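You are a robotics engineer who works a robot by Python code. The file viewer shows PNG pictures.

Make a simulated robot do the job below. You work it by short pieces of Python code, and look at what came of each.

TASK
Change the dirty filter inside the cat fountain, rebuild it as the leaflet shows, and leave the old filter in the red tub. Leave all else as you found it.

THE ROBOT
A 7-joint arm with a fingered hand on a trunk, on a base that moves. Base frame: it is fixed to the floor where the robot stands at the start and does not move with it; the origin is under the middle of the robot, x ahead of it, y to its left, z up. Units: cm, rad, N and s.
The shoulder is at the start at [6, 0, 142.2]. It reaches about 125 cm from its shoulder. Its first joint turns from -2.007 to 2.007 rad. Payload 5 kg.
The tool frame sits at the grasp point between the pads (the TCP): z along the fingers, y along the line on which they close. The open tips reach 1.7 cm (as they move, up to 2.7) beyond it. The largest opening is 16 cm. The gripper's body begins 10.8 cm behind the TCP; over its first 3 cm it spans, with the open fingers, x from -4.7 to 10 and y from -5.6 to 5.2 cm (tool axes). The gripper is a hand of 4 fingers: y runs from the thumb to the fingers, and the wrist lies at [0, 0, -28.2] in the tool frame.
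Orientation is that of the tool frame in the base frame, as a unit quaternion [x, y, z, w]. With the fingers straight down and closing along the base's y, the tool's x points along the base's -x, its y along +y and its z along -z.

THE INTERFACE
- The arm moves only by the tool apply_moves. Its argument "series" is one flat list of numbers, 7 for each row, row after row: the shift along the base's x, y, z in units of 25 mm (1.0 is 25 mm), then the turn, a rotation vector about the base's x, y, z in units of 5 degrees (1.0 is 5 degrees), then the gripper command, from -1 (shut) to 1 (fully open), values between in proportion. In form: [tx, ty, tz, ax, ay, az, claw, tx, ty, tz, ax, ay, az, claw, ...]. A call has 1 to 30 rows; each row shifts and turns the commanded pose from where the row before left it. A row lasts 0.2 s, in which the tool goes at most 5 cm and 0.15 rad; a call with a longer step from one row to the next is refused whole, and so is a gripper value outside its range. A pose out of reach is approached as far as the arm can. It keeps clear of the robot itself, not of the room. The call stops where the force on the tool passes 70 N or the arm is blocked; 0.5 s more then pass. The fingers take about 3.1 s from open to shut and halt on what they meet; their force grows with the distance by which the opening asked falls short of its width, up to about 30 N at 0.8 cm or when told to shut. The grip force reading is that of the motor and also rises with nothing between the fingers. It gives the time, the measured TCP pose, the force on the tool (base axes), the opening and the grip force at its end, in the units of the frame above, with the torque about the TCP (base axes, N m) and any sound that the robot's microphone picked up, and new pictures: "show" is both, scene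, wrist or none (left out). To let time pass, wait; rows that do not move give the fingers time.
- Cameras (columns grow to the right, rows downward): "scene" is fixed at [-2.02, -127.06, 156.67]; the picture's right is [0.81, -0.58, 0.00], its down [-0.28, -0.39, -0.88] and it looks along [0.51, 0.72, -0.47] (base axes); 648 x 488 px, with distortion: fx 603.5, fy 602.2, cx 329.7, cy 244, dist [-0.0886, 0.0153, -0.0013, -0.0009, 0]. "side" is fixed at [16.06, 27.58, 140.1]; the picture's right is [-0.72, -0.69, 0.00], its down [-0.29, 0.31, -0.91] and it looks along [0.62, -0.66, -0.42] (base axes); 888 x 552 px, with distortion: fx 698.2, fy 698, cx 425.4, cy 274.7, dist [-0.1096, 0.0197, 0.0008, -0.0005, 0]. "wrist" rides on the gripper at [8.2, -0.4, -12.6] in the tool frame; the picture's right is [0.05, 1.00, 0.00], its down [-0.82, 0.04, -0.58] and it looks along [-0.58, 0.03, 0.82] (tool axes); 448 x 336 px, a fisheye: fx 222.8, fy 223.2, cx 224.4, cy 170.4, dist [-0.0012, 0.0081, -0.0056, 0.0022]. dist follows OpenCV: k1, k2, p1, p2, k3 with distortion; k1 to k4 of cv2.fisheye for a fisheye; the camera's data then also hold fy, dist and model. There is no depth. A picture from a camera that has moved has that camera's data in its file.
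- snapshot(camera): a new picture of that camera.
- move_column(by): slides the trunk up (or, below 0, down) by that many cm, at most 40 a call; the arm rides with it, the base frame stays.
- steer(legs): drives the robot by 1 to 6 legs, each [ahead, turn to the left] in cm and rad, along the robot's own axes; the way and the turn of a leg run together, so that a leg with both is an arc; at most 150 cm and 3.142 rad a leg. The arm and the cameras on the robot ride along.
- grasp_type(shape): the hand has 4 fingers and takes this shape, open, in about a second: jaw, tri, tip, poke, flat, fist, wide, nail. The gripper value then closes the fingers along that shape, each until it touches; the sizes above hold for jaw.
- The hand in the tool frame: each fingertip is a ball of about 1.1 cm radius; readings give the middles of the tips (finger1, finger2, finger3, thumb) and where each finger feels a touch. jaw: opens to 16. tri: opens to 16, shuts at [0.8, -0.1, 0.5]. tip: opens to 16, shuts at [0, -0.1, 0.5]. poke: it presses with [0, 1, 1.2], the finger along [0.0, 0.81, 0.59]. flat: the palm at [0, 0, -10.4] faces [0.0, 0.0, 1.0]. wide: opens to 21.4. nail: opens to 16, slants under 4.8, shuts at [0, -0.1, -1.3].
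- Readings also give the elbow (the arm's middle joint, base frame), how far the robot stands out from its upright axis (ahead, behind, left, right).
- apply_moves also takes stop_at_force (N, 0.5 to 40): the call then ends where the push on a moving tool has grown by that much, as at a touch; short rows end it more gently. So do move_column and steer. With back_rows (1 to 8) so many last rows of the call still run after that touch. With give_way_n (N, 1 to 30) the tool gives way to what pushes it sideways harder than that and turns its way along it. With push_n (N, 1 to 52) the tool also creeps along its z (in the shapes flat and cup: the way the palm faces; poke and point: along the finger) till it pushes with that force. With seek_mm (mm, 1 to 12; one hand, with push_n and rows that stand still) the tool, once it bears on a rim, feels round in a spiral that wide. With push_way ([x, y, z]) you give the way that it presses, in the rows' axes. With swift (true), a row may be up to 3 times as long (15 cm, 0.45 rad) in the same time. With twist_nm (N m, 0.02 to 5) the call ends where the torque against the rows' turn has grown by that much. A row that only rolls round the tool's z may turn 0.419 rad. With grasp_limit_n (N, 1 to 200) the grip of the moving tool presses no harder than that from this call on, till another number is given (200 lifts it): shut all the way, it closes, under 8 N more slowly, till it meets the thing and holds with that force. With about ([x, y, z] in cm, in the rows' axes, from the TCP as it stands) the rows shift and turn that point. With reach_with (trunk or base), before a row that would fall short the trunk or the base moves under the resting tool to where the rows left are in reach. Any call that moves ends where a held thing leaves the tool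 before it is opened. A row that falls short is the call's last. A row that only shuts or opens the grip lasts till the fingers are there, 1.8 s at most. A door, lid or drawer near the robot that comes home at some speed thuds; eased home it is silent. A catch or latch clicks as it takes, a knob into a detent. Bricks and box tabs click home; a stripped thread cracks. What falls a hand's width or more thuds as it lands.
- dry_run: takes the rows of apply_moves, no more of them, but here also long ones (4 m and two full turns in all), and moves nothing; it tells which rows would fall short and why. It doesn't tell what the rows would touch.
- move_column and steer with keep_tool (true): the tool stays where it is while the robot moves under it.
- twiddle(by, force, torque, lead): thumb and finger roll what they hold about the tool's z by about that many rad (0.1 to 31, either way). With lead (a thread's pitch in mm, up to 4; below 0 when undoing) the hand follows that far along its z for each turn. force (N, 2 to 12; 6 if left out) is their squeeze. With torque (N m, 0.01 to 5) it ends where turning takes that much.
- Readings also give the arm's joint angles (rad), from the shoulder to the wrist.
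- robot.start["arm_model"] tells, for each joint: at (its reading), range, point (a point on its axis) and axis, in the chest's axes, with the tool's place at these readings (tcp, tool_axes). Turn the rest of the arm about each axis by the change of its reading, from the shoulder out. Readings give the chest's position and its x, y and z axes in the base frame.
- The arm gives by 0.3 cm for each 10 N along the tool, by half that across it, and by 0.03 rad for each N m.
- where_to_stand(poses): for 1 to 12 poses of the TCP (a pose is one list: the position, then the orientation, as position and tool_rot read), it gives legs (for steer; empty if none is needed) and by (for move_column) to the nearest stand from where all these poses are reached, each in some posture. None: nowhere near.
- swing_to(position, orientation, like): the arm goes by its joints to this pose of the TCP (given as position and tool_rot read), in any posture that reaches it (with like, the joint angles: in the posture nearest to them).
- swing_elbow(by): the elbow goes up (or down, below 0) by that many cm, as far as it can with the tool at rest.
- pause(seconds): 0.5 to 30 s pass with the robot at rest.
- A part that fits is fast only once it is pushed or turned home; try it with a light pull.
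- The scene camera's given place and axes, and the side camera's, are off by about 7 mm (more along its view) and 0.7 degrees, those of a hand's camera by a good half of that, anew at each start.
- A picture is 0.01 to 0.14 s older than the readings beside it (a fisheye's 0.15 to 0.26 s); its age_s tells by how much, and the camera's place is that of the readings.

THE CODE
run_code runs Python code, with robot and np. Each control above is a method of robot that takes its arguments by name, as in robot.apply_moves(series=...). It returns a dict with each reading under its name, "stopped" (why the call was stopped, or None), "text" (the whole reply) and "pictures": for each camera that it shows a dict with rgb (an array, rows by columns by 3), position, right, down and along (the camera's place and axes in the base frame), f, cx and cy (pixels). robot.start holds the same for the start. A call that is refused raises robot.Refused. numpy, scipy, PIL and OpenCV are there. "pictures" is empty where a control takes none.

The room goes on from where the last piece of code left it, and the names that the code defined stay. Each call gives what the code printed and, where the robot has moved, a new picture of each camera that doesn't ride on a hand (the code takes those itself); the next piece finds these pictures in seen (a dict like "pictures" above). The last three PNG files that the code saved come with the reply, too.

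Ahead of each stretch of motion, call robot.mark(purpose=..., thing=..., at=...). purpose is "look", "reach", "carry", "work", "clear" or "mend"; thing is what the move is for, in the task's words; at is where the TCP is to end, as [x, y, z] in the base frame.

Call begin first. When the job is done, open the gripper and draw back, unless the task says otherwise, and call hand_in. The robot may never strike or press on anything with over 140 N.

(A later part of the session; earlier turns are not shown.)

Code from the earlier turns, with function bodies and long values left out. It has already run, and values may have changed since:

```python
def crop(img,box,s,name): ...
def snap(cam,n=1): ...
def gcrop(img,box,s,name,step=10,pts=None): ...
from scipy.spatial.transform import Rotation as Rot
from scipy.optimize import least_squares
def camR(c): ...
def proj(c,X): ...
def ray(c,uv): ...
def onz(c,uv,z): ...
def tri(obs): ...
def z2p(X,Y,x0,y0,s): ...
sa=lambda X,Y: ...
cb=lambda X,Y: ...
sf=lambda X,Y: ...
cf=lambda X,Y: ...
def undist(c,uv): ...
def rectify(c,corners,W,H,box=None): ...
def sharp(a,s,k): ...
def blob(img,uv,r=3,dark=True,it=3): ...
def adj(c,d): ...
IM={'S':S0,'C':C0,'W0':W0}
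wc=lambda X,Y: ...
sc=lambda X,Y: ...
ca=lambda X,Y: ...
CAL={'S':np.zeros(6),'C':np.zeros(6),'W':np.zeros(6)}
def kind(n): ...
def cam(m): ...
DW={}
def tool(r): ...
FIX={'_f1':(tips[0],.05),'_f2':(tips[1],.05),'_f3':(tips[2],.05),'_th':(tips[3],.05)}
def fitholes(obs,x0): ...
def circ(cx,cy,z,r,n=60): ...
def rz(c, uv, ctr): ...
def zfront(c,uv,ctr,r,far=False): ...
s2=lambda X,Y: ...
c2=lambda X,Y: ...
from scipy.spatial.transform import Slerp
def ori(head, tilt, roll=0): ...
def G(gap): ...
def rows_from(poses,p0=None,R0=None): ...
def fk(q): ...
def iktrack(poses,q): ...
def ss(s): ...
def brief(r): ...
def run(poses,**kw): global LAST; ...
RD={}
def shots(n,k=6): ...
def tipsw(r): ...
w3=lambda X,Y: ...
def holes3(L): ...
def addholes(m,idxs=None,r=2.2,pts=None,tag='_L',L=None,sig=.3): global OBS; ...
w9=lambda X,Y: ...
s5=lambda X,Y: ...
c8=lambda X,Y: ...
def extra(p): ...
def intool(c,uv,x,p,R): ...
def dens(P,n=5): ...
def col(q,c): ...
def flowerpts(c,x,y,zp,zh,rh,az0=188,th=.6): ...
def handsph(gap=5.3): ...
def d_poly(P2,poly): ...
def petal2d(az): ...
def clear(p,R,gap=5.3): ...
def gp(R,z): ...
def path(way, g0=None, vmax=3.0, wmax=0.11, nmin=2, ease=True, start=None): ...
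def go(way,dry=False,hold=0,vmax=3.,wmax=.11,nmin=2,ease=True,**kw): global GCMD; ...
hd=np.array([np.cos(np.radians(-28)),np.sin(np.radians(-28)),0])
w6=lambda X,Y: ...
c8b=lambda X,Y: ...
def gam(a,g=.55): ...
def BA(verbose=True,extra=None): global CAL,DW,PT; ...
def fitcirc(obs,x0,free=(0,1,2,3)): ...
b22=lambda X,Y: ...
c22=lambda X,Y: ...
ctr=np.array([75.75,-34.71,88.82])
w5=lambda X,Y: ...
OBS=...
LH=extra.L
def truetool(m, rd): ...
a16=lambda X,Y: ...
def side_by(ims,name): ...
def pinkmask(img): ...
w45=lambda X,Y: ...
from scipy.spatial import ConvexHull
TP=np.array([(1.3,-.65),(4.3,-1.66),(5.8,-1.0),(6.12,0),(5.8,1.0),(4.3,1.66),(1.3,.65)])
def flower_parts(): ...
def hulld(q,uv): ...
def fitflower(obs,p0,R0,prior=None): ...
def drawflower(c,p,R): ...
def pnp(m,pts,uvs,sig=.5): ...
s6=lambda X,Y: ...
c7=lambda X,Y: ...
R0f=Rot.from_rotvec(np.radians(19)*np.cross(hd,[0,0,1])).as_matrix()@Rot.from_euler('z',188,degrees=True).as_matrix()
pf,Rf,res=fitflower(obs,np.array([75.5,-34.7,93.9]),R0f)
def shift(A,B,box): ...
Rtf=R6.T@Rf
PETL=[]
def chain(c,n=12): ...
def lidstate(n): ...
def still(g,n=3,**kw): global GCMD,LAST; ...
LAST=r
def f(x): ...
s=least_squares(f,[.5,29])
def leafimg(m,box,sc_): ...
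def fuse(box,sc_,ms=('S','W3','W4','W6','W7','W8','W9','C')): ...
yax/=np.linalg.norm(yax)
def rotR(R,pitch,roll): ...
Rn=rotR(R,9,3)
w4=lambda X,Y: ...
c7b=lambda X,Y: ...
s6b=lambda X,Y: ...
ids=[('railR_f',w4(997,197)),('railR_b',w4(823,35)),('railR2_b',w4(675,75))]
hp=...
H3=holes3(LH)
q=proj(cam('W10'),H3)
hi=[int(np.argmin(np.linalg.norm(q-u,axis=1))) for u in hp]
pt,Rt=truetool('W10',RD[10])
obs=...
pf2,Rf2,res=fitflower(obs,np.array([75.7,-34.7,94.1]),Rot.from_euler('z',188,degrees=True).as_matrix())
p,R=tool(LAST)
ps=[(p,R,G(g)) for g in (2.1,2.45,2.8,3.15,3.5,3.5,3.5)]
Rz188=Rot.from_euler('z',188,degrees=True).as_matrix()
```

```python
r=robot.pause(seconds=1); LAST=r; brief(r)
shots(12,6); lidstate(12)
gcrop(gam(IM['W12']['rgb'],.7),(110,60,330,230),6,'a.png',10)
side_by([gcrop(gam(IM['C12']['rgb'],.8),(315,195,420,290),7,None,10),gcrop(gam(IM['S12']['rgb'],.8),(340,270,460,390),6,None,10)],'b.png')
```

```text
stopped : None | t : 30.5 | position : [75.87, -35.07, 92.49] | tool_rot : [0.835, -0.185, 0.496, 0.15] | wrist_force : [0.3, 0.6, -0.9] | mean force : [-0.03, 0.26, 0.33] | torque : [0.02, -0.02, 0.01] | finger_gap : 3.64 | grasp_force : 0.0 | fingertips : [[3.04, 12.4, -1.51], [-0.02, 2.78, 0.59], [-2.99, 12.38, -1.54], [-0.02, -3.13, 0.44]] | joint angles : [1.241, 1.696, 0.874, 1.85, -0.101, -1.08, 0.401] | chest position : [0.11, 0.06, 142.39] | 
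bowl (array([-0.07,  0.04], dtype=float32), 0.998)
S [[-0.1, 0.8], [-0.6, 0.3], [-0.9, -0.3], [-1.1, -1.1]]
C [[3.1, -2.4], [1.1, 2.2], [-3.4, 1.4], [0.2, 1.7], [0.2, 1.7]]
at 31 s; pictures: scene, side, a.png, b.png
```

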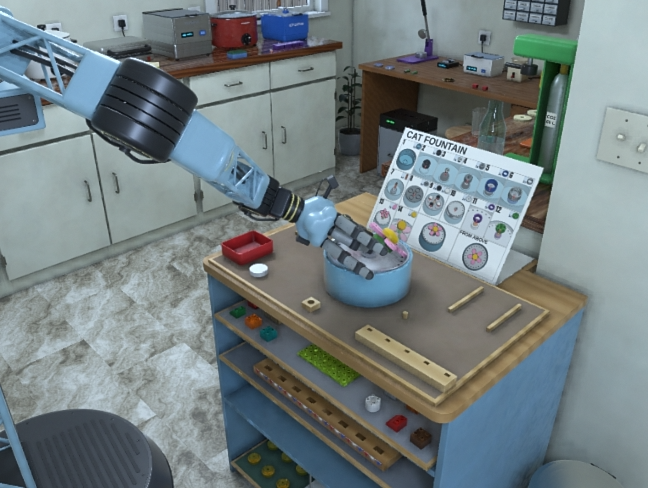

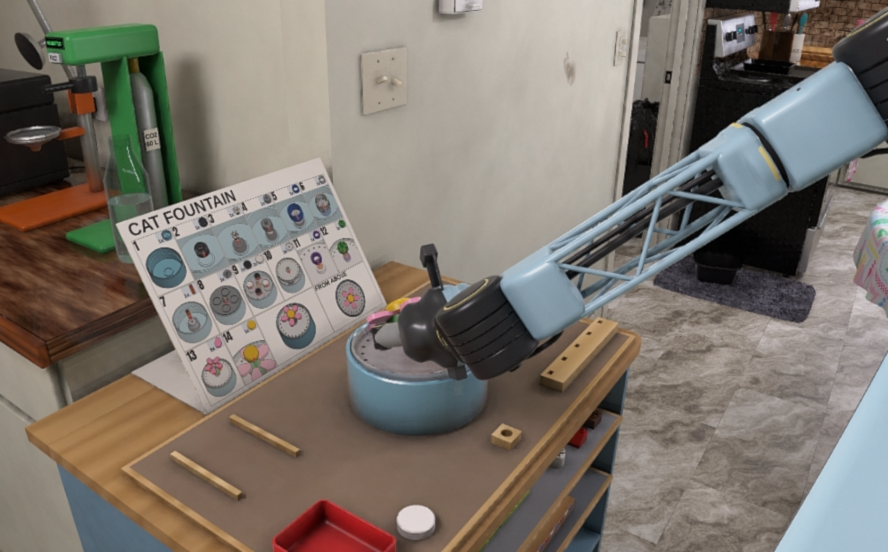

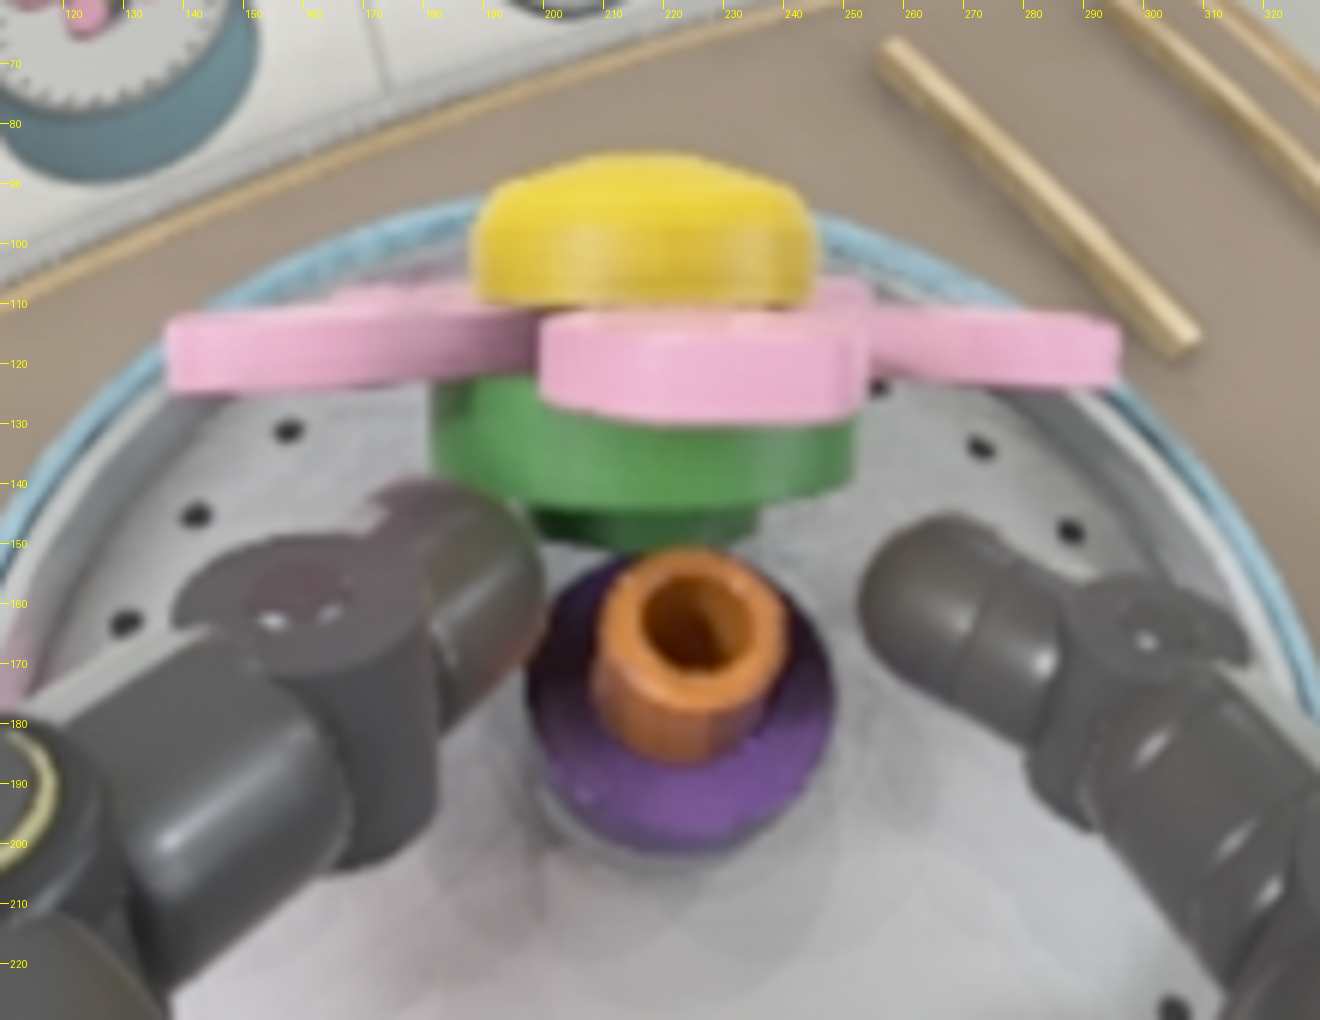

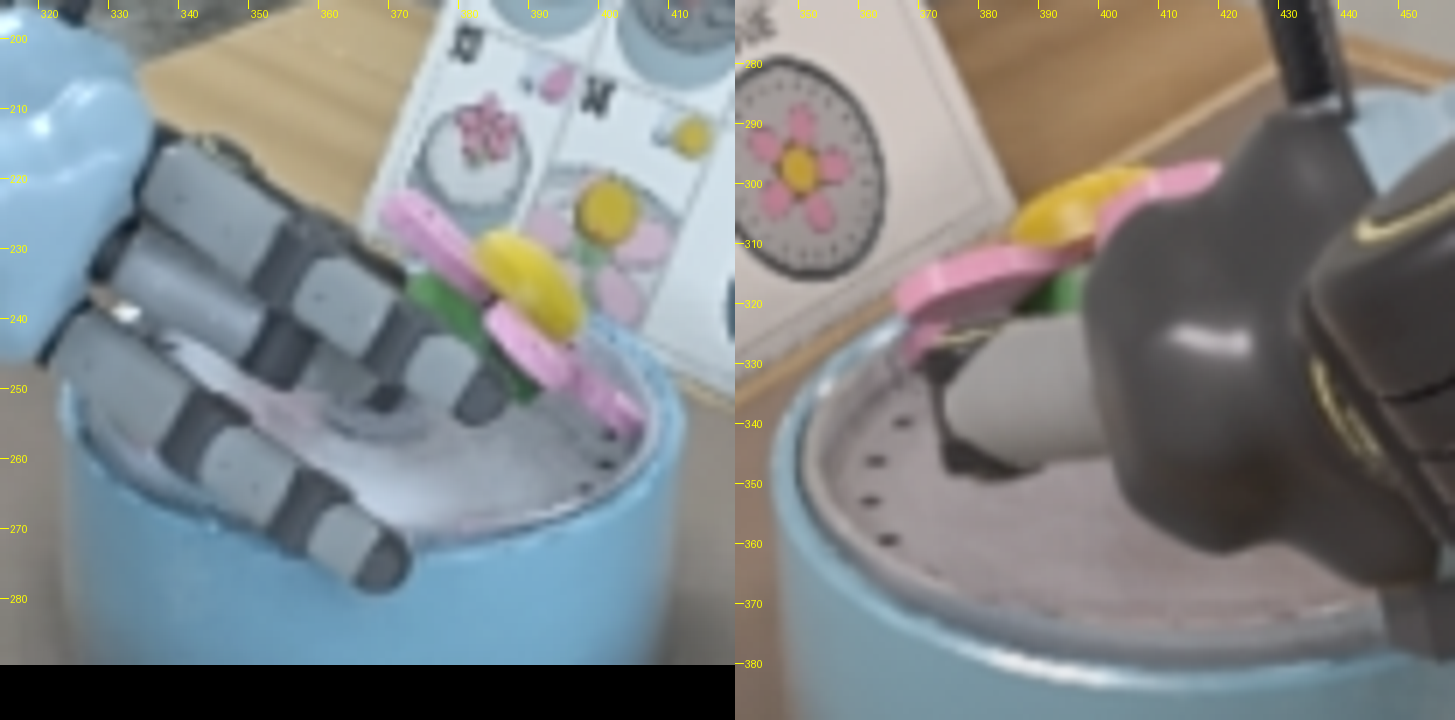

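```python
def flower_parts():
    parts=[]
    for k in range(5):
        a=np.radians(72*k); P=TP@np.array([[np.cos(a),np.sin(a)],[-np.sin(a),np.cos(a)]])
        parts.append(np.r_[np.c_[P,np.full(7,2.2)],np.c_[P,np.full(7,1.53)]])
    parts.append(np.r_[circ(0,0,2.32,2.2,36),circ(0,0,3.35,2.2,36),circ(0,0,3.62,2.05,36),circ(0,0,3.8,1.7,36)])
    parts.append(np.r_[circ(0,0,0,2.68,36),circ(0,0,1.5,2.68,36)])
    parts.append(np.r_[circ(0,0,-.85,1.47,36),circ(0,0,0,1.47,36)])
    return parts
FP=flower_parts()
def fitflower(obs,p0,R0):
    def f(x):
        R=Rot.from_rotvec(x[3:]).as_matrix()@R0; r=[]
        for c,uv,k_ in obs:
            ids={'p':range(5),'c':[5],'h':[6],'b':[7]}[k_] if isinstance(k_,str) else [k_]
            r+=list(np.min([hulld(proj(c,p0+x[:3]+FP[i]@R.T),np.array(uv)) for i in ids],0))
        return np.array(r)
    s=least_squares(f,np.zeros(6),loss='soft_l1',x_scale=[1,1,1,.2,.2,.2])
    return p0+s.x[:3],Rot.from_rotvec(s.x[3:]).as_matrix()@R0,s.fun
def drawflower(c,p,R):
    o=[]
    for i,P in enumerate(FP):
        q=proj(c,p+P@R.T); h=ConvexHull(q); o+=col(dens(q[h.vertices],4 if i<5 else 1),(255,0,0) if i<6 else (0,255,255))
    return o
# the hand has hardly moved since picture 10: carry its solved camera pose over by the static background
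def track(A,B,uv,h=9):
    x,y=int(round(uv[0])),int(round(uv[1])); d,cc=shift(A,B,(x-h,y-h,x+h,y+h)); return np.array(uv)+d
c10=cam('W10'); st=[(ids[0][1],82.),(ids[1][1],82.),(ids[2][1],82.),(np.array([104,165.]),89.8),(np.array([328,190.]),89.8)]
X=np.array([onz(c10,u,z) for u,z in st[:3]]); U=np.array([track(IM['W10']['rgb'],IM['W12']['rgb'],u) for u,z in st[:3]]); print(U-[u for u,z in st[:3]])
for k in('position','right','down','along'): IM['W12'][k]=c10[k]
f=lambda d:np.r_[((proj(adj(IM['W12'],d),X)-U)/.3).ravel(),d/np.array([.06,.06,.06,.002,.002,.002])]
s=least_squares(f,np.zeros(6)); print(s.x); DW['W12']=s.x-CAL['W']; c12=cam('W12')
wa=lambda X,Y:z2p(X,Y,110,60,6)
obs=[(c12,[wa(*q) for q in [(166,335),(170,385),(200,394),(200,315),(300,308),(330,392),(1121,340),(1115,378),(1050,386),(1060,314),(950,312),(950,375),(860,283),(400,286),(600,419),(720,426),(830,415)]],'p'),
(c12,[wa(*q) for q in [(472,250),(475,290),(490,200),(540,174),(640,153),(750,172),(800,198),(820,250),(818,290)]],'c'),
(c12,[wa(*q) for q in [(430,400),(432,450),(560,505),(660,511),(780,503),(856,470),(857,440)]],'h'),
(c12,[wa(*q) for q in [(762,520),(600,549),(740,542)]],'b'),
(cam('S'),[s6b(*q) for q in [(895,300),(915,276),(1000,246),(910,320),(980,308),(1160,168),(1215,163),(1222,175),(905,345)]],'p'),
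(cam('S'),[s6b(*q) for q in [(1012,232),(1030,203),(1090,173),(1135,166)]],'c'),
(cam('C'),[c7b(*q) for q in [(381,212),(402,189),(445,225),(420,255),(600,385),(643,415),(630,434),(590,415)]],'p'),
(cam('C'),[c7b(*q) for q in [(475,250),(495,230),(535,243),(570,275),(583,315)]],'c'),
(cam('C'),[c7b(*q) for q in [(408,290),(520,403),(535,392)]],'h')]
R0f=Rot.from_rotvec(np.radians(40)*np.cross([0,0,1],hd)).as_matrix()@Rot.from_euler('z',155,degrees=True).as_matrix()
pf3,Rf3,res=fitflower(obs,np.array([78.5,-35.8,92]),R0f)
n3=Rf3[:,2]; print(pf3,n3,np.degrees(np.arccos(n3[2])),np.degrees(np.arctan2(n3[1],n3[0])),np.round(res,1))
gcrop(IM['W12']['rgb'],(110,60,330,230),6,'a.png',10,drawflower(c12,pf3,Rf3))
side_by([gcrop(IM['S12']['rgb'],(355,280,440,350),9,None,10,drawflower(cam('S'),pf3,Rf3)),gcrop(IM['C12']['rgb'],(355,212,415,270),11,None,10,drawflower(cam('C'),pf3,Rf3))],'b.png')
for i,P in enumerate(FP):
    X=pf3+P@Rf3.T; j=X[:,2].argmin(); print(i,X[j],np.linalg.norm(X[j,:2]-ctr[:2]))
print('pipe top',fitcirc([(c12,[wa(*q) for q in [(603,625),(630,573),(695,549),(760,578),(786,635),(755,693),(690,710),(625,685)]])],[75.79,-34.73,92.6,1.0],(0,1,3)),fitcirc([(c12,[wa(*q) for q in [(603,625),(630,573),(695,549),(760,578),(786,635),(755,693),(690,710),(625,685)]])],[75.79,-34.73,92.6,1.0],(0,1,2)))
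```

```text
Traceback (most recent call last):
  File "code41", line 30, in <module>
    X=np.array([onz(c10,u,z) for u,z in st[:3]]); U=np.array([track(IM['W10']['rgb'],IM['W12']['rgb'],u) for u,z in st[:3]]); print(U-[u for u,z in st[:3]])
                                                              ~~~~~^^^^^^^^^^^^^^^^^^^^^^^^^^^^^^^^^^^^^
  File "code41", line 28, in track
    x,y=int(round(uv[0])),int(round(uv[1])); d,cc=shift(A,B,(x-h,y-h,x+h,y+h)); return np.array(uv)+d
                                                  ~~~~~^^^^^^^^^^^^^^^^^^^^^^^
  File "code29", line 6, in shift
    cc,Wm=cv2.findTransformECC(a,b,Wm,cv2.MOTION_TRANSLATION,(3,100,1e-5),None,1); return Wm[:,2].round(2),round(cc,3)
          ~~~~~~~~~~~~~~~~~~~~^^^^^^^^^^^^^^^^^^^^^^^^^^^^^^^^^^^^^^^^^^^^^^^^^^^
cv2.error: OpenCV(4.12.0) /io/opencv/modules/video/src/ecc.cpp:589: error: (-7:Iterations do not converge) The algorithm stopped before its convergence. The correlation is going to be minimized. Images may be uncorrelated or non-overlapped in function 'findTransformECC'
at 31 s; pictures: none, as the robot has not moved
```

```python
st=st[:2]
X=np.array([onz(c10,u,z) for u,z in st]); U=np.array([track(IM['W10']['rgb'],IM['W12']['rgb'],u,7) for u,z in st]); print(U-[u for u,z in st])
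for k in('position','right','down','along'): IM['W12'][k]=c10[k]
f=lambda d:np.r_[((proj(adj(IM['W12'],d),X)-U)/.3).ravel(),d/np.array([.06,.06,.06,.002,.002,.002])]
s=least_squares(f,np.zeros(6)); print(s.x); DW['W12']=s.x-CAL['W']; c12=cam('W12')
wa=lambda X,Y:z2p(X,Y,110,60,6)
obs=[(c12,[wa(*q) for q in [(166,335),(170,385),(200,394),(200,315),(300,308),(330,392),(1121,340),(1115,378),(1050,386),(1060,314),(950,312),(950,375),(860,283),(400,286),(600,419),(720,426),(830,415)]],'p'),
(c12,[wa(*q) for q in [(472,250),(475,290),(490,200),(540,174),(640,153),(750,172),(800,198),(820,250),(818,290)]],'c'),
(c12,[wa(*q) for q in [(430,400),(432,450),(560,505),(660,511),(780,503),(856,470),(857,440)]],'h'),
(c12,[wa(*q) for q in [(762,520),(600,549),(740,542)]],'b'),
(cam('S'),[s6b(*q) for q in [(895,300),(915,276),(1000,246),(910,320),(980,308),(1160,168),(1215,163),(1222,175),(905,345)]],'p'),
(cam('S'),[s6b(*q) for q in [(1012,232),(1030,203),(1090,173),(1135,166)]],'c'),
(cam('C'),[c7b(*q) for q in [(381,212),(402,189),(445,225),(420,255),(600,385),(643,415),(630,434),(590,415)]],'p'),
(cam('C'),[c7b(*q) for q in [(475,250),(495,230),(535,243),(570,275),(583,315)]],'c'),
(cam('C'),[c7b(*q) for q in [(408,290),(520,403),(535,392)]],'h')]
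R0f=Rot.from_rotvec(np.radians(40)*np.cross([0,0,1],hd)).as_matrix()@Rot.from_euler('z',155,degrees=True).as_matrix()
pf3,Rf3,res=fitflower(obs,np.array([78.5,-35.8,92]),R0f)
n3=Rf3[:,2]; print(pf3,n3,np.degrees(np.arccos(n3[2])),np.degrees(np.arctan2(n3[1],n3[0])),np.round(res,1))
gcrop(IM['W12']['rgb'],(110,60,330,230),6,'a.png',10,drawflower(c12,pf3,Rf3))
side_by([gcrop(IM['S12']['rgb'],(355,280,440,350),9,None,10,drawflower(cam('S'),pf3,Rf3)),gcrop(IM['C12']['rgb'],(355,212,415,270),11,None,10,drawflower(cam('C'),pf3,Rf3))],'b.png')
for i,P in enumerate(FP):
    X=pf3+P@Rf3.T; j=X[:,2].argmin(); print(i,X[j],np.linalg.norm(X[j,:2]-ctr[:2]))
pp=[wa(*q) for q in [(603,625),(630,573),(695,549),(760,578),(786,635),(755,693),(690,710),(625,685)]]
for z in (92.2,92.6,93): print('pipe top',fitcirc([(c12,pp)],[75.79,-34.73,z,1.0],(0,1,3)))
```

```text
[[ 0.02 -0.05]
 [ 0.06 -0.13]]
[-0.001  0.003  0.003 -0.    -0.    -0.   ]
[ 78.953 -35.75   90.969] [ 0.663 -0.238  0.71 ] 44.76307027174446 -19.736010893709636 [-0.6 -0.3  0.3  0.6  0.   0.8 -0.7 -0.2  0.7 -0.3 -1.3 -0.4  0.5 -0.   0.4  0.5 -0.5  0.4 -0.  -1.3  0.1  3.2  0.5 -1.4  0.1 -0.   1.6  1.5 -0.4  0.   0.1
  1.1  1.   1.  -1.  -0.5  0.3 -0.2  0.  -0.  -1.   1.   0.  -0.   0.5 -0.6 -0.2  0.1 -0.2 -0.1  0.4 -0.9  0.3 -0.9  0.5 -1.   0.7 -0.6 -0.5  0.3  0.5 -0.9
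  0.2  0.1 -0.4]
0 [ 79.326 -35.18   92.967] 3.606886119395
1 [ 78.548 -40.498  91.912] 6.428455613884568
2 [ 82.582 -39.871  88.356] 8.562306996660832
3 [ 84.373 -34.989  88.32 ] 8.627328830467484
4 [ 81.718 -31.856  91.847] 6.615178430243664
5 [ 81.953 -36.85   91.068] 6.561977820008636
6 [ 80.735 -36.418  89.082] 5.269132596730219
7 [ 79.367 -35.915  89.331] 3.811959039538838
pipe top (array([ 76.021, -34.866,  92.2  ,   1.036]), array([-0. ,  0.4, -0.1, -0.1, -0.2,  0.2,  0.3, -0.6]))
pipe top (array([ 75.851, -34.727,  92.6  ,   1.004]), array([-0. ,  0.4, -0.1, -0.1, -0.2,  0.2,  0.3, -0.6]))
pipe top (array([ 75.681, -34.587,  93.   ,   0.973]), array([-0. ,  0.4, -0.1, -0.1, -0.2,  0.2,  0.3, -0.6]))
at 31 s; pictures: a.png, b.png
```

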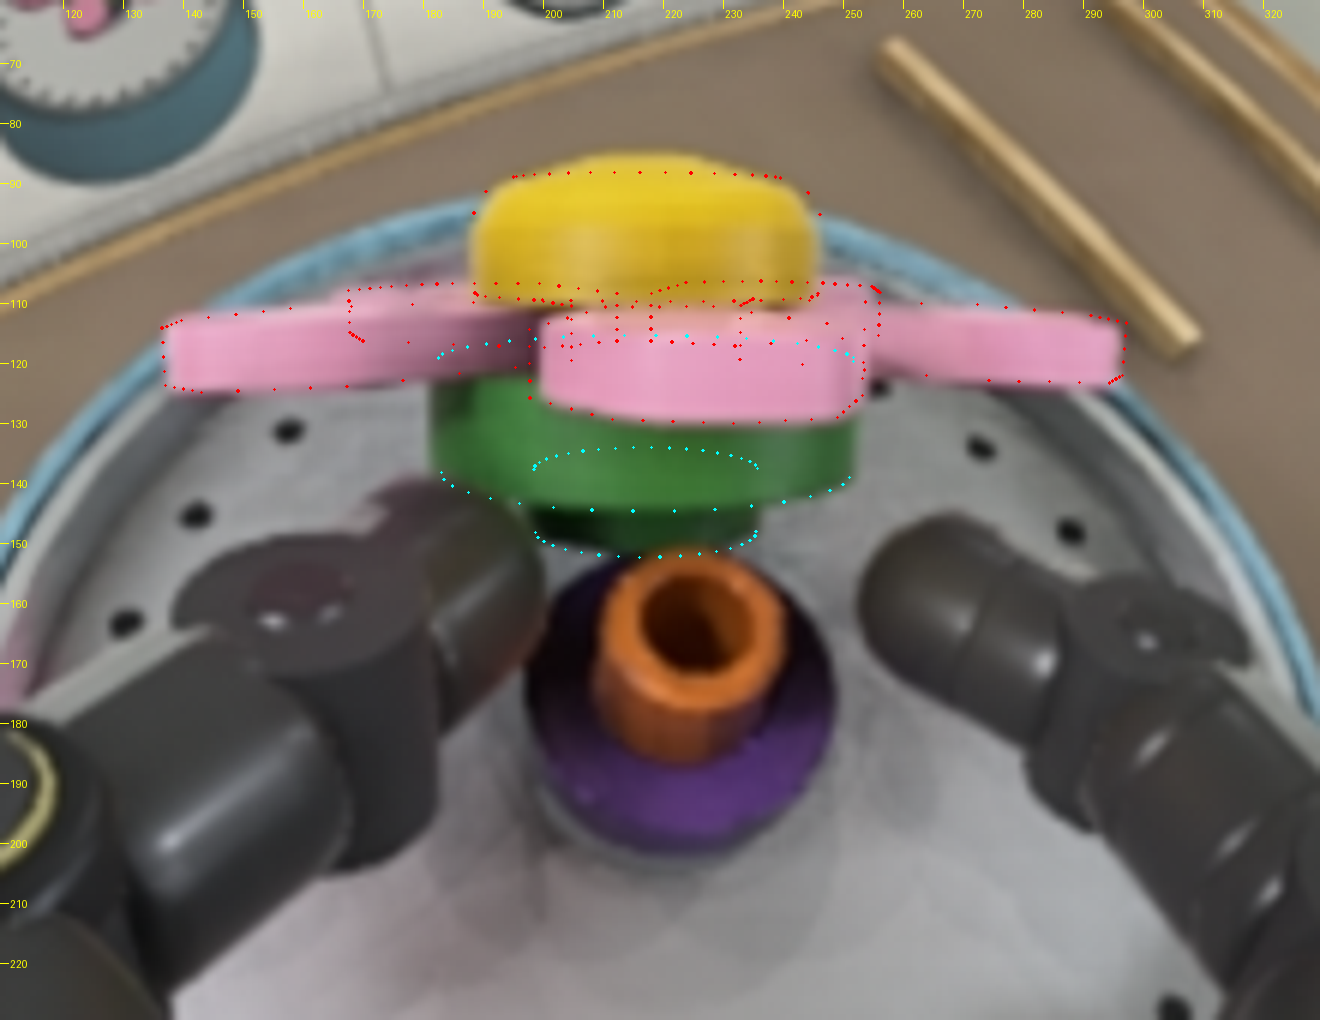

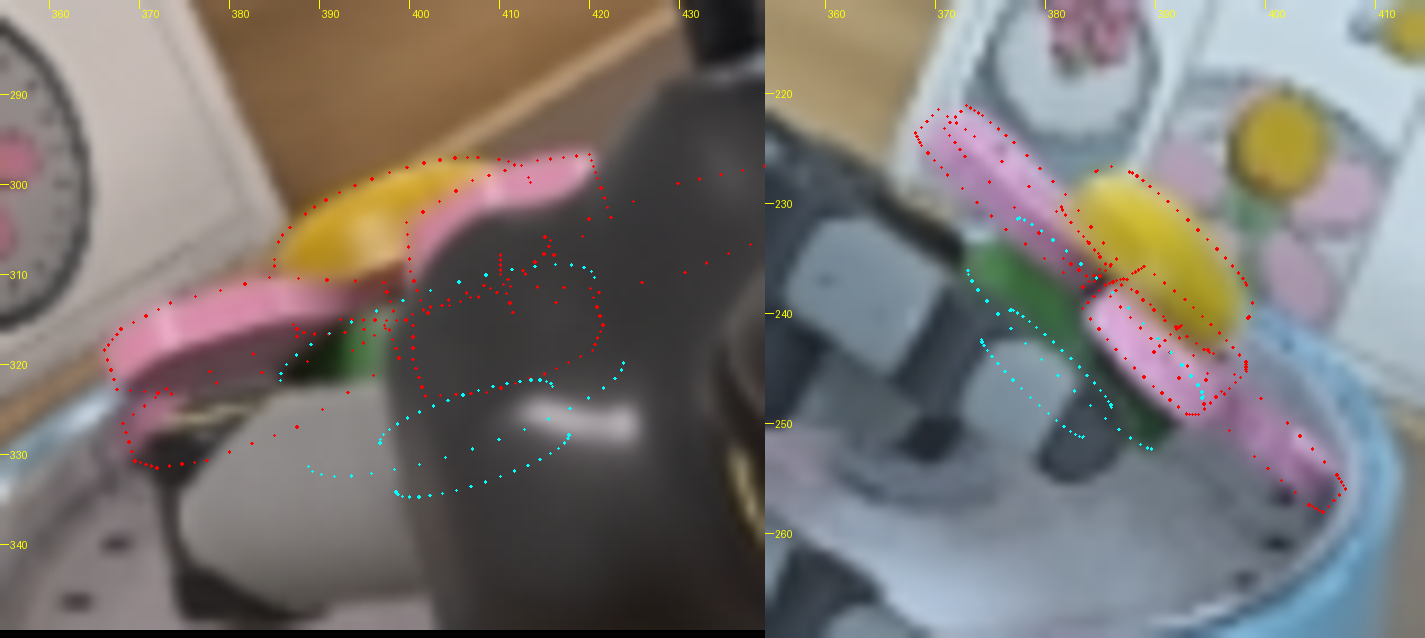

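```python
TPW=TP.copy()
def flower_dist(X,pf,Rf):
    L=(X-pf)@Rf; rr=np.hypot(L[:,0],L[:,1])
    cyl=lambda r,a,b:np.hypot(np.maximum(rr-r,0),np.maximum(np.maximum(a-L[:,2],L[:,2]-b),0))
    dp=np.min([np.hypot(d_poly(L[:,:2],q),np.maximum(np.maximum(1.53-L[:,2],L[:,2]-2.2),0)) for q in PETL],0)
    return dp,np.minimum(cyl(2.2,2.3,3.5),cyl(1.6,2.3,4.05)),np.minimum(cyl(2.68,0,1.5),cyl(1.47,-.85,0))
def handsph(gap=5.3):
    h=gap/2; k=(gap-5.3)/1.54
    ch={'f2':[((0,h+1.05,.6),1.1),((0,5.05+.55*k,-1.55-.1*k),1.2),((0,5.95+.35*k,-5.6),1.35),((0,3.7,-11),1.35)],
        'th':[((0,-h-1.3,.38),1.3),((0,-4.6-.55*k,-1.95-.1*k),1.35),((0,-6.4-.3*k,-5.7),1.55),((0,-4,-11),1.55)],
        'f3':[((-3,12.35,-1.36),1.1),((-3,10.6,-3.4),1.2),((-3,7.7,-6.7),1.35),((-3,3.7,-11),1.35)],
        'f1':[((3,12.35,-1.36),1.1),((3,10.6,-3.4),1.2),((3,7.7,-6.7),1.35),((3,3.7,-11),1.35)]}
    out={n:chain(c,9) for n,c in ch.items()}
    out['body']=np.array([(x,y,z,1.) for x in(-3.7,0,3.7) for y in np.linspace(-4.6,4.2,6) for z in(-11.6,-14,-16)]+[(-5.6,y,z,1) for y in(-1,1) for z in(-14,-16.5)]+[(8.5,-.4,-13,2)])
    return out
def clr(p,R,gap,pf=None,Rf=None,rim=91):
    S=np.concatenate(list(handsph(gap).values())); X=p+S[:,:3]@R.T; rr=np.linalg.norm(X[:,:2]-ctr[:2],axis=1)
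    o={'rim':(np.hypot(np.maximum(np.maximum(rr-10.2,8.8-rr),0),np.maximum(X[:,2]-rim,0))-S[:,3]).min(),'pipe':(np.hypot(np.maximum(rr-1,0),np.maximum(X[:,2]-92.7,0))-S[:,3]).min(),'table':(X[:,2]-S[:,3]-80.6).min()}
    if pf is not None:
        for n,d in zip(('petal','cap','hub'),flower_dist(X,pf,Rf)): o[n]=(d-S[:,3]).min()
    return {k:round(float(v),2) for k,v in o.items()}
def capgrasp(pf,Rf,az_thumb,beta,h=3.35):
    a=np.radians(az_thumb); y=-np.array([np.cos(a),np.sin(a),0]); n=np.array([0,0,1.]); d=np.cross(n,y); b=np.radians(beta)
    z=d*np.cos(b)-n*np.sin(b); Rl=np.c_[np.cross(y,z),y,z]; R=Rf@Rl
    return pf+Rf[:,2]*h-R@np.array([0,0,.5]),R
for k in range(5): print(k,Rf3@np.array([np.cos(np.radians(72*k)),np.sin(np.radians(72*k)),0]))
pc,Rc=capgrasp(pf3,Rf3,-108,45); print(pc,Rc)
print(clr(pc,Rc,4.4,pf3,Rf3),clr(pc,Rc,5.8,pf3,Rf3))
p,R=tool(LAST)
w1=p-R[:,2]*4.5; w2=np.array([72.5,-33.2,101.]); pre=pc-Rc[:,2]*5.5
sl=Slerp([0,1],Rot.from_matrix([R,Rc]))
way=[(w1,R,G(3.9)),(w2,sl(.4).as_matrix(),G(5)),(np.array([78.5,-35.8,101.5]),sl(.85).as_matrix(),G(6)),(pre,Rc,G(6))]
GCMD=G(3.5)
ps=go(way,dry=True,vmax=1.8)
for a,b,g in ps: print(a,clr(a,b,(g+1)*8,pf3,Rf3))
print(iktrack(ps,LAST['joint angles'])[-1])
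```

```text
0 [-0.665  0.249  0.704]
1 [-0.533 -0.816  0.224]
2 [ 0.336 -0.753 -0.566]
3 [ 0.74   0.35  -0.574]
4 [0.122 0.97  0.211]
[ 81.221 -36.445  93.835] [[ 0.841 -0.533 -0.097]
 [-0.541 -0.816 -0.205]
 [ 0.03   0.224 -0.974]]
{'rim': 0.9, 'pipe': 3.89, 'table': 10.78, 'petal': -0.02, 'cap': -0.05, 'hub': 0.77} {'rim': 0.5, 'pipe': 4.16, 'table': 10.62, 'petal': -0.02, 'cap': 0.65, 'hub': 1.09}
17 every row is in reach
[ 74.982 -34.571  92.757] {'rim': 1.05, 'pipe': 0.57, 'table': 9.86, 'petal': 1.77, 'cap': 2.99, 'hub': 0.9}
[ 73.905 -33.966  93.174] {'rim': 1.77, 'pipe': 1.06, 'table': 10.28, 'petal': 2.43, 'cap': 4.06, 'hub': 2.1}
[ 72.895 -33.399  93.764] {'rim': 2.61, 'pipe': 1.89, 'table': 10.87, 'petal': 3.06, 'cap': 5.11, 'hub': 3.29}
[ 72.393 -33.117  94.535] {'rim': 3.24, 'pipe': 2.56, 'table': 11.64, 'petal': 3.2, 'cap': 5.67, 'hub': 4.02}
[ 72.397 -33.121  95.779] {'rim': 4.48, 'pipe': 3.18, 'table': 13.21, 'petal': 2.83, 'cap': 5.78, 'hub': 4.46}
[ 72.413 -33.133  97.609] {'rim': 6.05, 'pipe': 4.41, 'table': 15.18, 'petal': 2.87, 'cap': 6.28, 'hub': 5.44}
[ 72.441 -33.155  99.508] {'rim': 7.6, 'pipe': 5.92, 'table': 17.0, 'petal': 3.62, 'cap': 7.15, 'hub': 6.61}
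[ 72.481 -33.186 100.811] {'rim': 8.68, 'pipe': 6.99, 'table': 18.21, 'petal': 4.34, 'cap': 7.87, 'hub': 7.42}
[ 72.72  -33.345 101.12 ] {'rim': 8.93, 'pipe': 7.12, 'table': 18.42, 'petal': 4.31, 'cap': 7.81, 'hub': 7.4}
[ 73.721 -33.956 101.281] {'rim': 9.26, 'pipe': 6.94, 'table': 18.49, 'petal': 3.71, 'cap': 7.02, 'hub': 6.79}
[ 75.19  -34.748 101.397] {'rim': 9.42, 'pipe': 6.85, 'table': 18.5, 'petal': 3.23, 'cap': 5.97, 'hub': 6.11}
[ 76.768 -35.429 101.469] {'rim': 9.14, 'pipe': 7.03, 'table': 18.48, 'petal': 3.4, 'cap': 5.17, 'hub': 5.76}
[ 78.159 -35.78  101.499] {'rim': 8.66, 'pipe': 7.43, 'table': 18.42, 'petal': 4.05, 'cap': 4.86, 'hub': 5.81}
[ 79.256 -35.778 101.306] {'rim': 8.11, 'pipe': 7.76, 'table': 18.17, 'petal': 4.52, 'cap': 4.75, 'hub': 5.9}
[ 80.237 -35.675 100.629] {'rim': 7.2, 'pipe': 7.8, 'table': 17.45, 'petal': 4.21, 'cap': 4.39, 'hub': 5.68}
[ 81.081 -35.51   99.845] {'rim': 6.27, 'pipe': 7.48, 'table': 16.64, 'petal': 3.94, 'cap': 4.1, 'hub': 5.45}
[ 81.754 -35.32   99.192] {'rim': 5.56, 'pipe': 7.09, 'table': 15.96, 'petal': 3.82, 'cap': 3.88, 'hub': 5.26}
(array([ 0.858,  1.514,  1.107,  1.151,  1.643, -1.324, -0.71 ]), np.float64(0.0005389205889793597))
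at 31 s; pictures: scene, side
```

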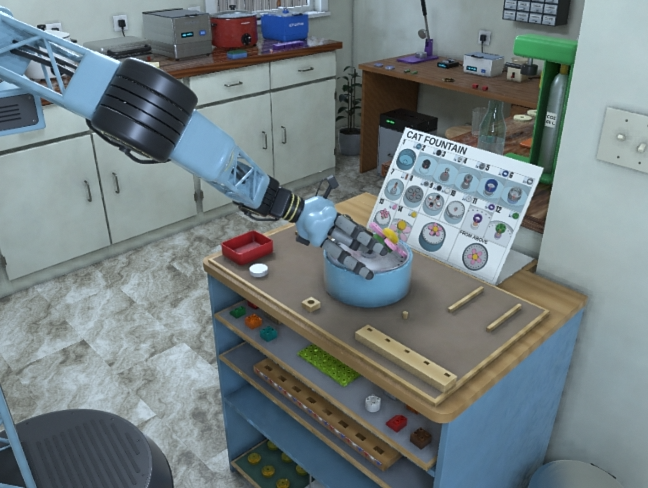

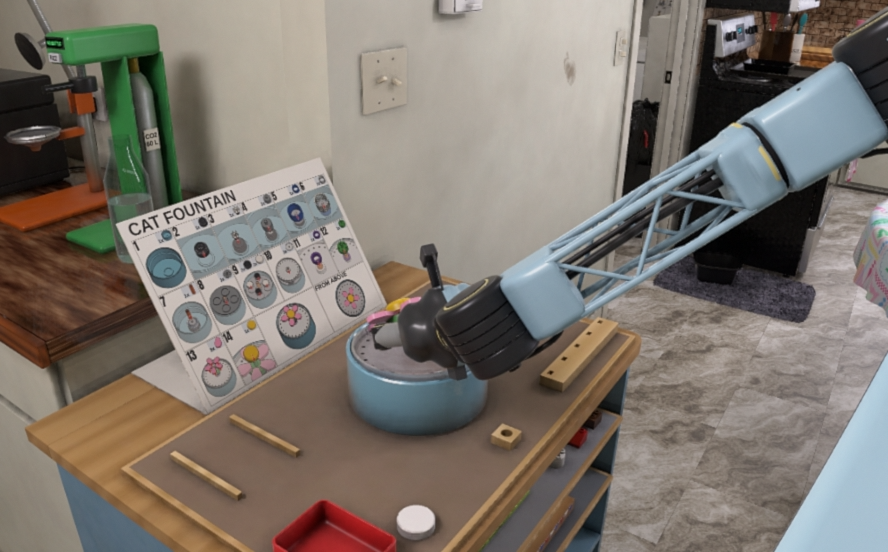

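```python
pre=pc-Rc[:,2]*3.5
way=[(w1,R,G(3.9)),(np.array([72.8,-33.3,100.]),sl(.35).as_matrix(),G(5)),(np.array([78.8,-35.6,100.5]),sl(.85).as_matrix(),G(6)),(pre,Rc,G(6))]
ps=path(way,vmax=1.8,wmax=.09); print([min(clr(a,b,(g+1)*8,pf3,Rf3).values()) for a,b,g in ps])
robot.mark(purpose='mend',thing='flower of the cat fountain, by its yellow cap',at=pc.tolist())
r=go(way,vmax=1.8,wmax=.09)
shots(13,6); lidstate(13)
gcrop(IM['W13']['rgb'],(0,0,448,336),3,'a.png',20,drawflower(cam('W13'),pf3,Rf3)+col(proj(cam('W13'),np.r_[tipsw(r),[v for k,v in PT.items() if k[0]!='_']]),(255,255,0)))
side_by([gcrop(IM['S13']['rgb'],(340,260,470,390),6,None,10,drawflower(cam('S'),pf3,Rf3)+col(proj(cam('S'),tipsw(r)),(255,255,0))),gcrop(IM['C13']['rgb'],(335,190,425,280),8,None,10,drawflower(cam('C'),pf3,Rf3)+col(proj(cam('C'),tipsw(r)),(255,255,0)))],'b.png')
```

```text
[0.57, 1.07, 1.91, 2.56, 2.87, 2.74, 3.06, 3.56, 3.64, 3.3, 2.86, 2.6, 2.76, 3.19, 3.62, 3.48, 3.01, 2.67, 2.27]
stopped : None | t : 34.8 | position : [81.56, -35.79, 97.27] | tool_rot : [0.954, -0.281, -0.021, 0.108] | wrist_force : [-0.1, -0.2, -0.4] | torque : [0.0, 0.0, 0.01] | finger_gap : 5.94 | grasp_force : 0.0 | fingertips : [[3.04, 12.4, -1.51], [0.06, 4.0, 0.57], [-2.99, 12.38, -1.54], [-0.06, -4.18, 0.45]] | joint angles : [0.84, 1.51, 1.047, 1.126, 1.693, -1.276, -0.73] | joints allow a turn about the tool's z of : [3.665, -2.269] | chest position : [0.04, -0.03, 142.32] | 
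  err to goal [-0.    -0.061  0.026] [0.624 0.243 0.072]
bowl (array([-0.03,  0.05], dtype=float32), 0.999)
S [[-0.1, 0.8], [-0.7, 0.3], [-0.9, -0.1], [-1.1, -0.9]]
C [[3.0, -2.5], [0.5, -2.7], [-2.8, 2.2], [0.1, 1.6], [0.3, 1.3]]
at 35 s; pictures: scene, side, a.png, b.png
```

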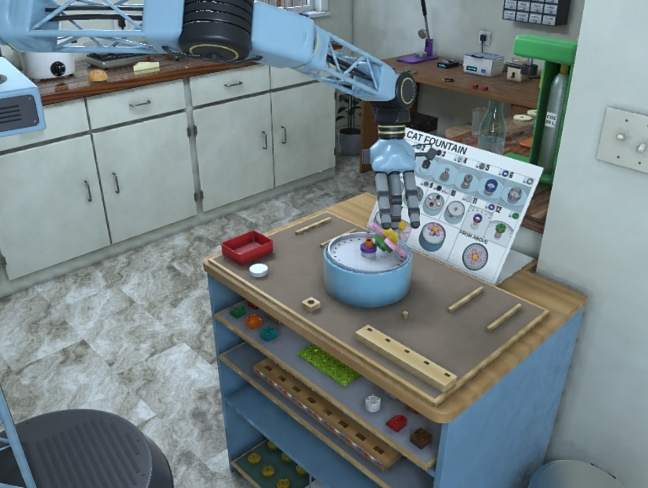

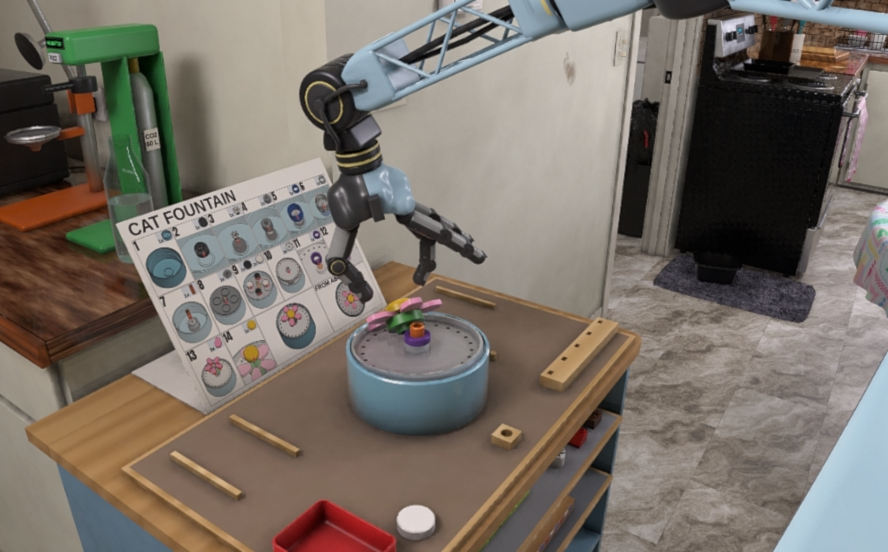

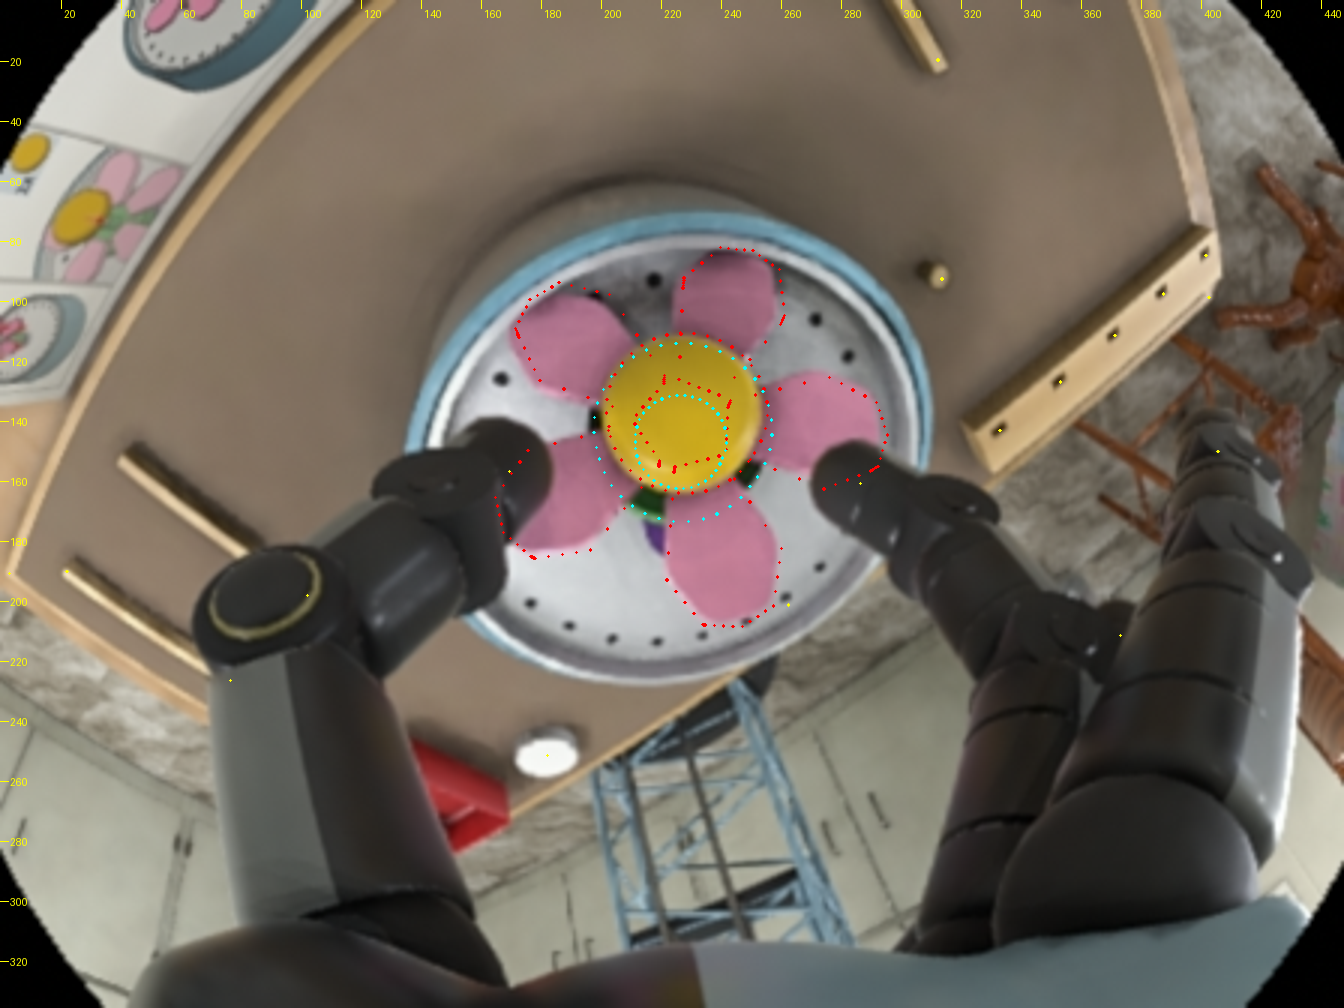

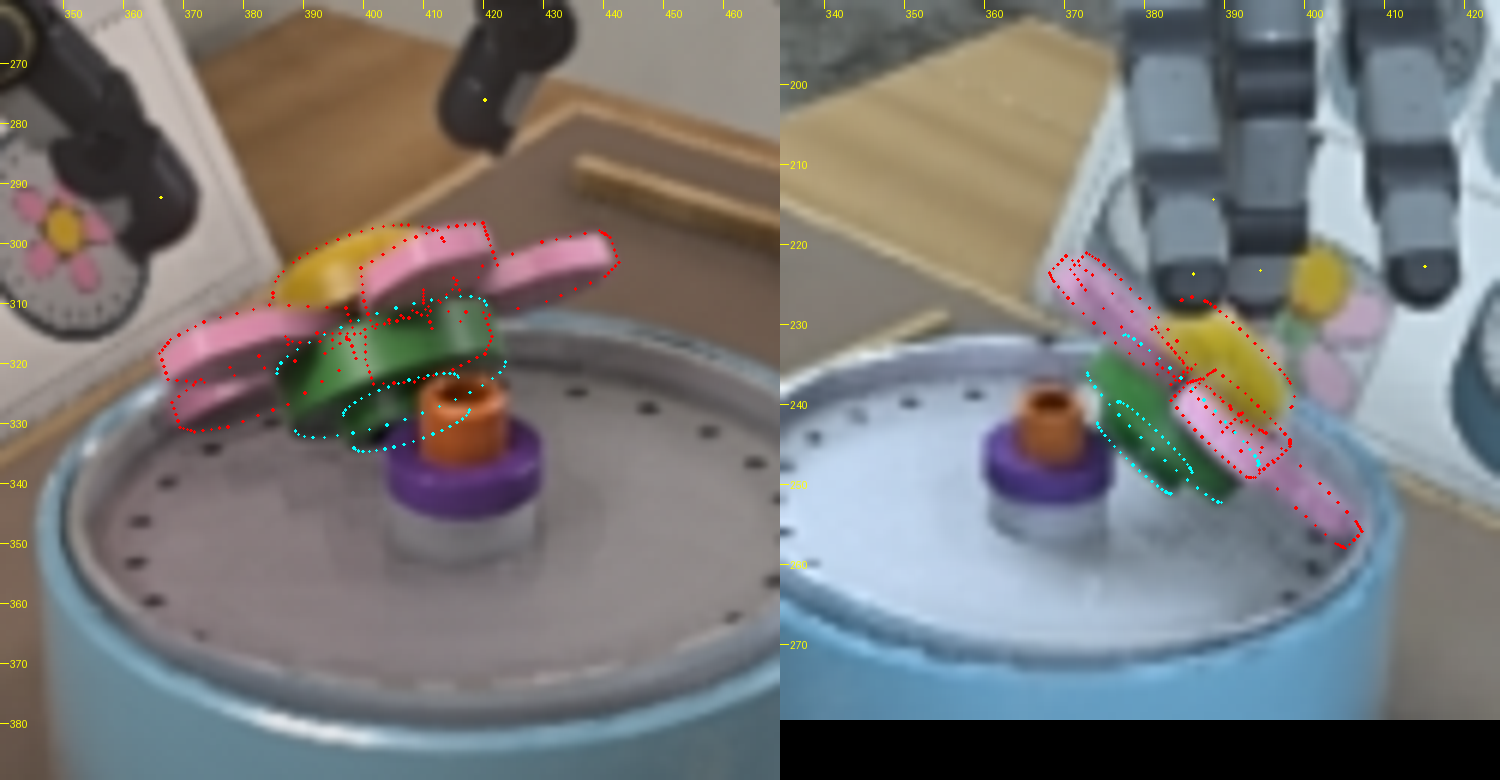

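```python
I=IM['W13']['rgb']
for n,q in dict(h1=(998,429),h2=(1059,381),h3=(1113,334),h4=(1161,292),h5=(1204,253)).items(): OBS.append(('W13',n,blob(I,w3(*q),3),.35))
OBS+=[('W13','peg',w3(939,276),.7),('W13','railR2_f',w3(937,61),1.),('W13','railL_b',w3(70,573),1.),('W13','filter',w3(546,758),.6),('W13','frBL',w3(13,573),1.)]
t13=tipsw(RD[13]); sb=lambda X,Y:z2p(X,Y,340,260,6); cbb=lambda X,Y:z2p(X-780,Y,335,190,8)
for i,n in enumerate(['_f1d','_f2d','_f3d','_thd']): FIX[n]=(t13[i],.12)
OBS+=[('S13','_f2d',sb(482,104),.8),('S13','_thd',sb(150,200),1.),('C13','_f1d',cbb(1423,270),.6),('C13','_f3d',cbb(1190,277),.6),('W13','_f2d',w3(853,483),1.),('W13','_thd',w3(499,468),1.)]
BA(True,extra); extra(PT); LH=extra.L; print(LH,CAL,DW['W13'])
gcrop(IM['W13']['rgb'],(150,70,310,220),8,'a.png',10)
side_by([gcrop(IM['S13']['rgb'],(360,290,450,360),9,None,10),gcrop(IM['C13']['rgb'],(355,215,415,265),12,None,10)],'b.png')
```

```text
cost 51.07653036202703 472
blk [ 59.613 -35.087  82.248] S:0.1 C:0.1 W0:0.1 W2:0.3
filter [ 57.512 -15.511  82.164] S:0.1 C:0.3 W13:0.5
frBL [91.348  3.381 80.895] S:0.1 C:0.2 W2:0.6 W13:1.0
frBR [101.565 -66.917  80.896] S:0.1 C:0.1 W2:1.3 W3:0.2 W4:0.5
frFR [ 61.098 -72.76   80.893] S:0.2 C:0.2 W0:0.4
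h1 [ 63.437 -51.004  82.696] S:0.0 C:0.1 W0:0.1 W13:0.2
h2 [ 64.128 -55.871  82.695] S:0.1 C:0.1 W0:0.7 W13:0.0
h3 [ 64.844 -60.749  82.683] S:0.1 C:0.2 W0:0.1 W13:0.1
h4 [ 65.536 -65.571  82.687] S:0.1 C:0.0 W0:0.2 W13:0.1
h5 [ 66.247 -70.398  82.692] S:0.0 C:0.1 W0:0.1 W13:0.1
leafTL [109.497  -8.632 106.485] S:0.3 C:0.2
leafTR [115.469 -50.208 106.477] S:0.2 C:0.2
peg [ 73.945 -50.231  82.234] S:0.3 C:0.2 W0:0.5 W13:0.3
railL2_f [ 77.539 -13.831  81.779] S:0.4 C:0.1 W2:0.5 W4:0.8
railL_b [88.34  -2.125 81.79 ] S:0.2 C:0.1 W2:1.2 W13:0.8
railL_f [76.12  -3.974 81.776] S:0.2 C:0.3 W2:0.4
railR2_b [ 95.475 -52.608  81.798] C:0.1 W0:1.1 W2:0.2 W4:0.5
railR2_f [ 83.673 -54.324  81.803] C:0.1 W0:0.1 W2:0.4 W13:0.3
railR_b [ 97.069 -62.462  81.804] S:0.7 C:0.3 W0:1.1 W2:0.0 W3:0.4 W4:0.4
railR_f [ 84.848 -64.22   81.804] S:0.4 C:0.3 W0:0.7 W2:0.7 W3:0.4 W4:0.3
[ 75.714 -34.771  88.834   7.815  -0.119] {'S': array([ 0.406, -0.24 ,  0.078,  0.002,  0.004, -0.001]), 'C': array([ 0.007, -0.093, -0.344, -0.002,  0.006, -0.004]), 'W': array([-0.241, -0.086,  0.158, -0.011,  0.008, -0.01 ])} [ 0.033  0.015 -0.014 -0.     0.001  0.001]
at 35 s; pictures: a.png, b.png
```

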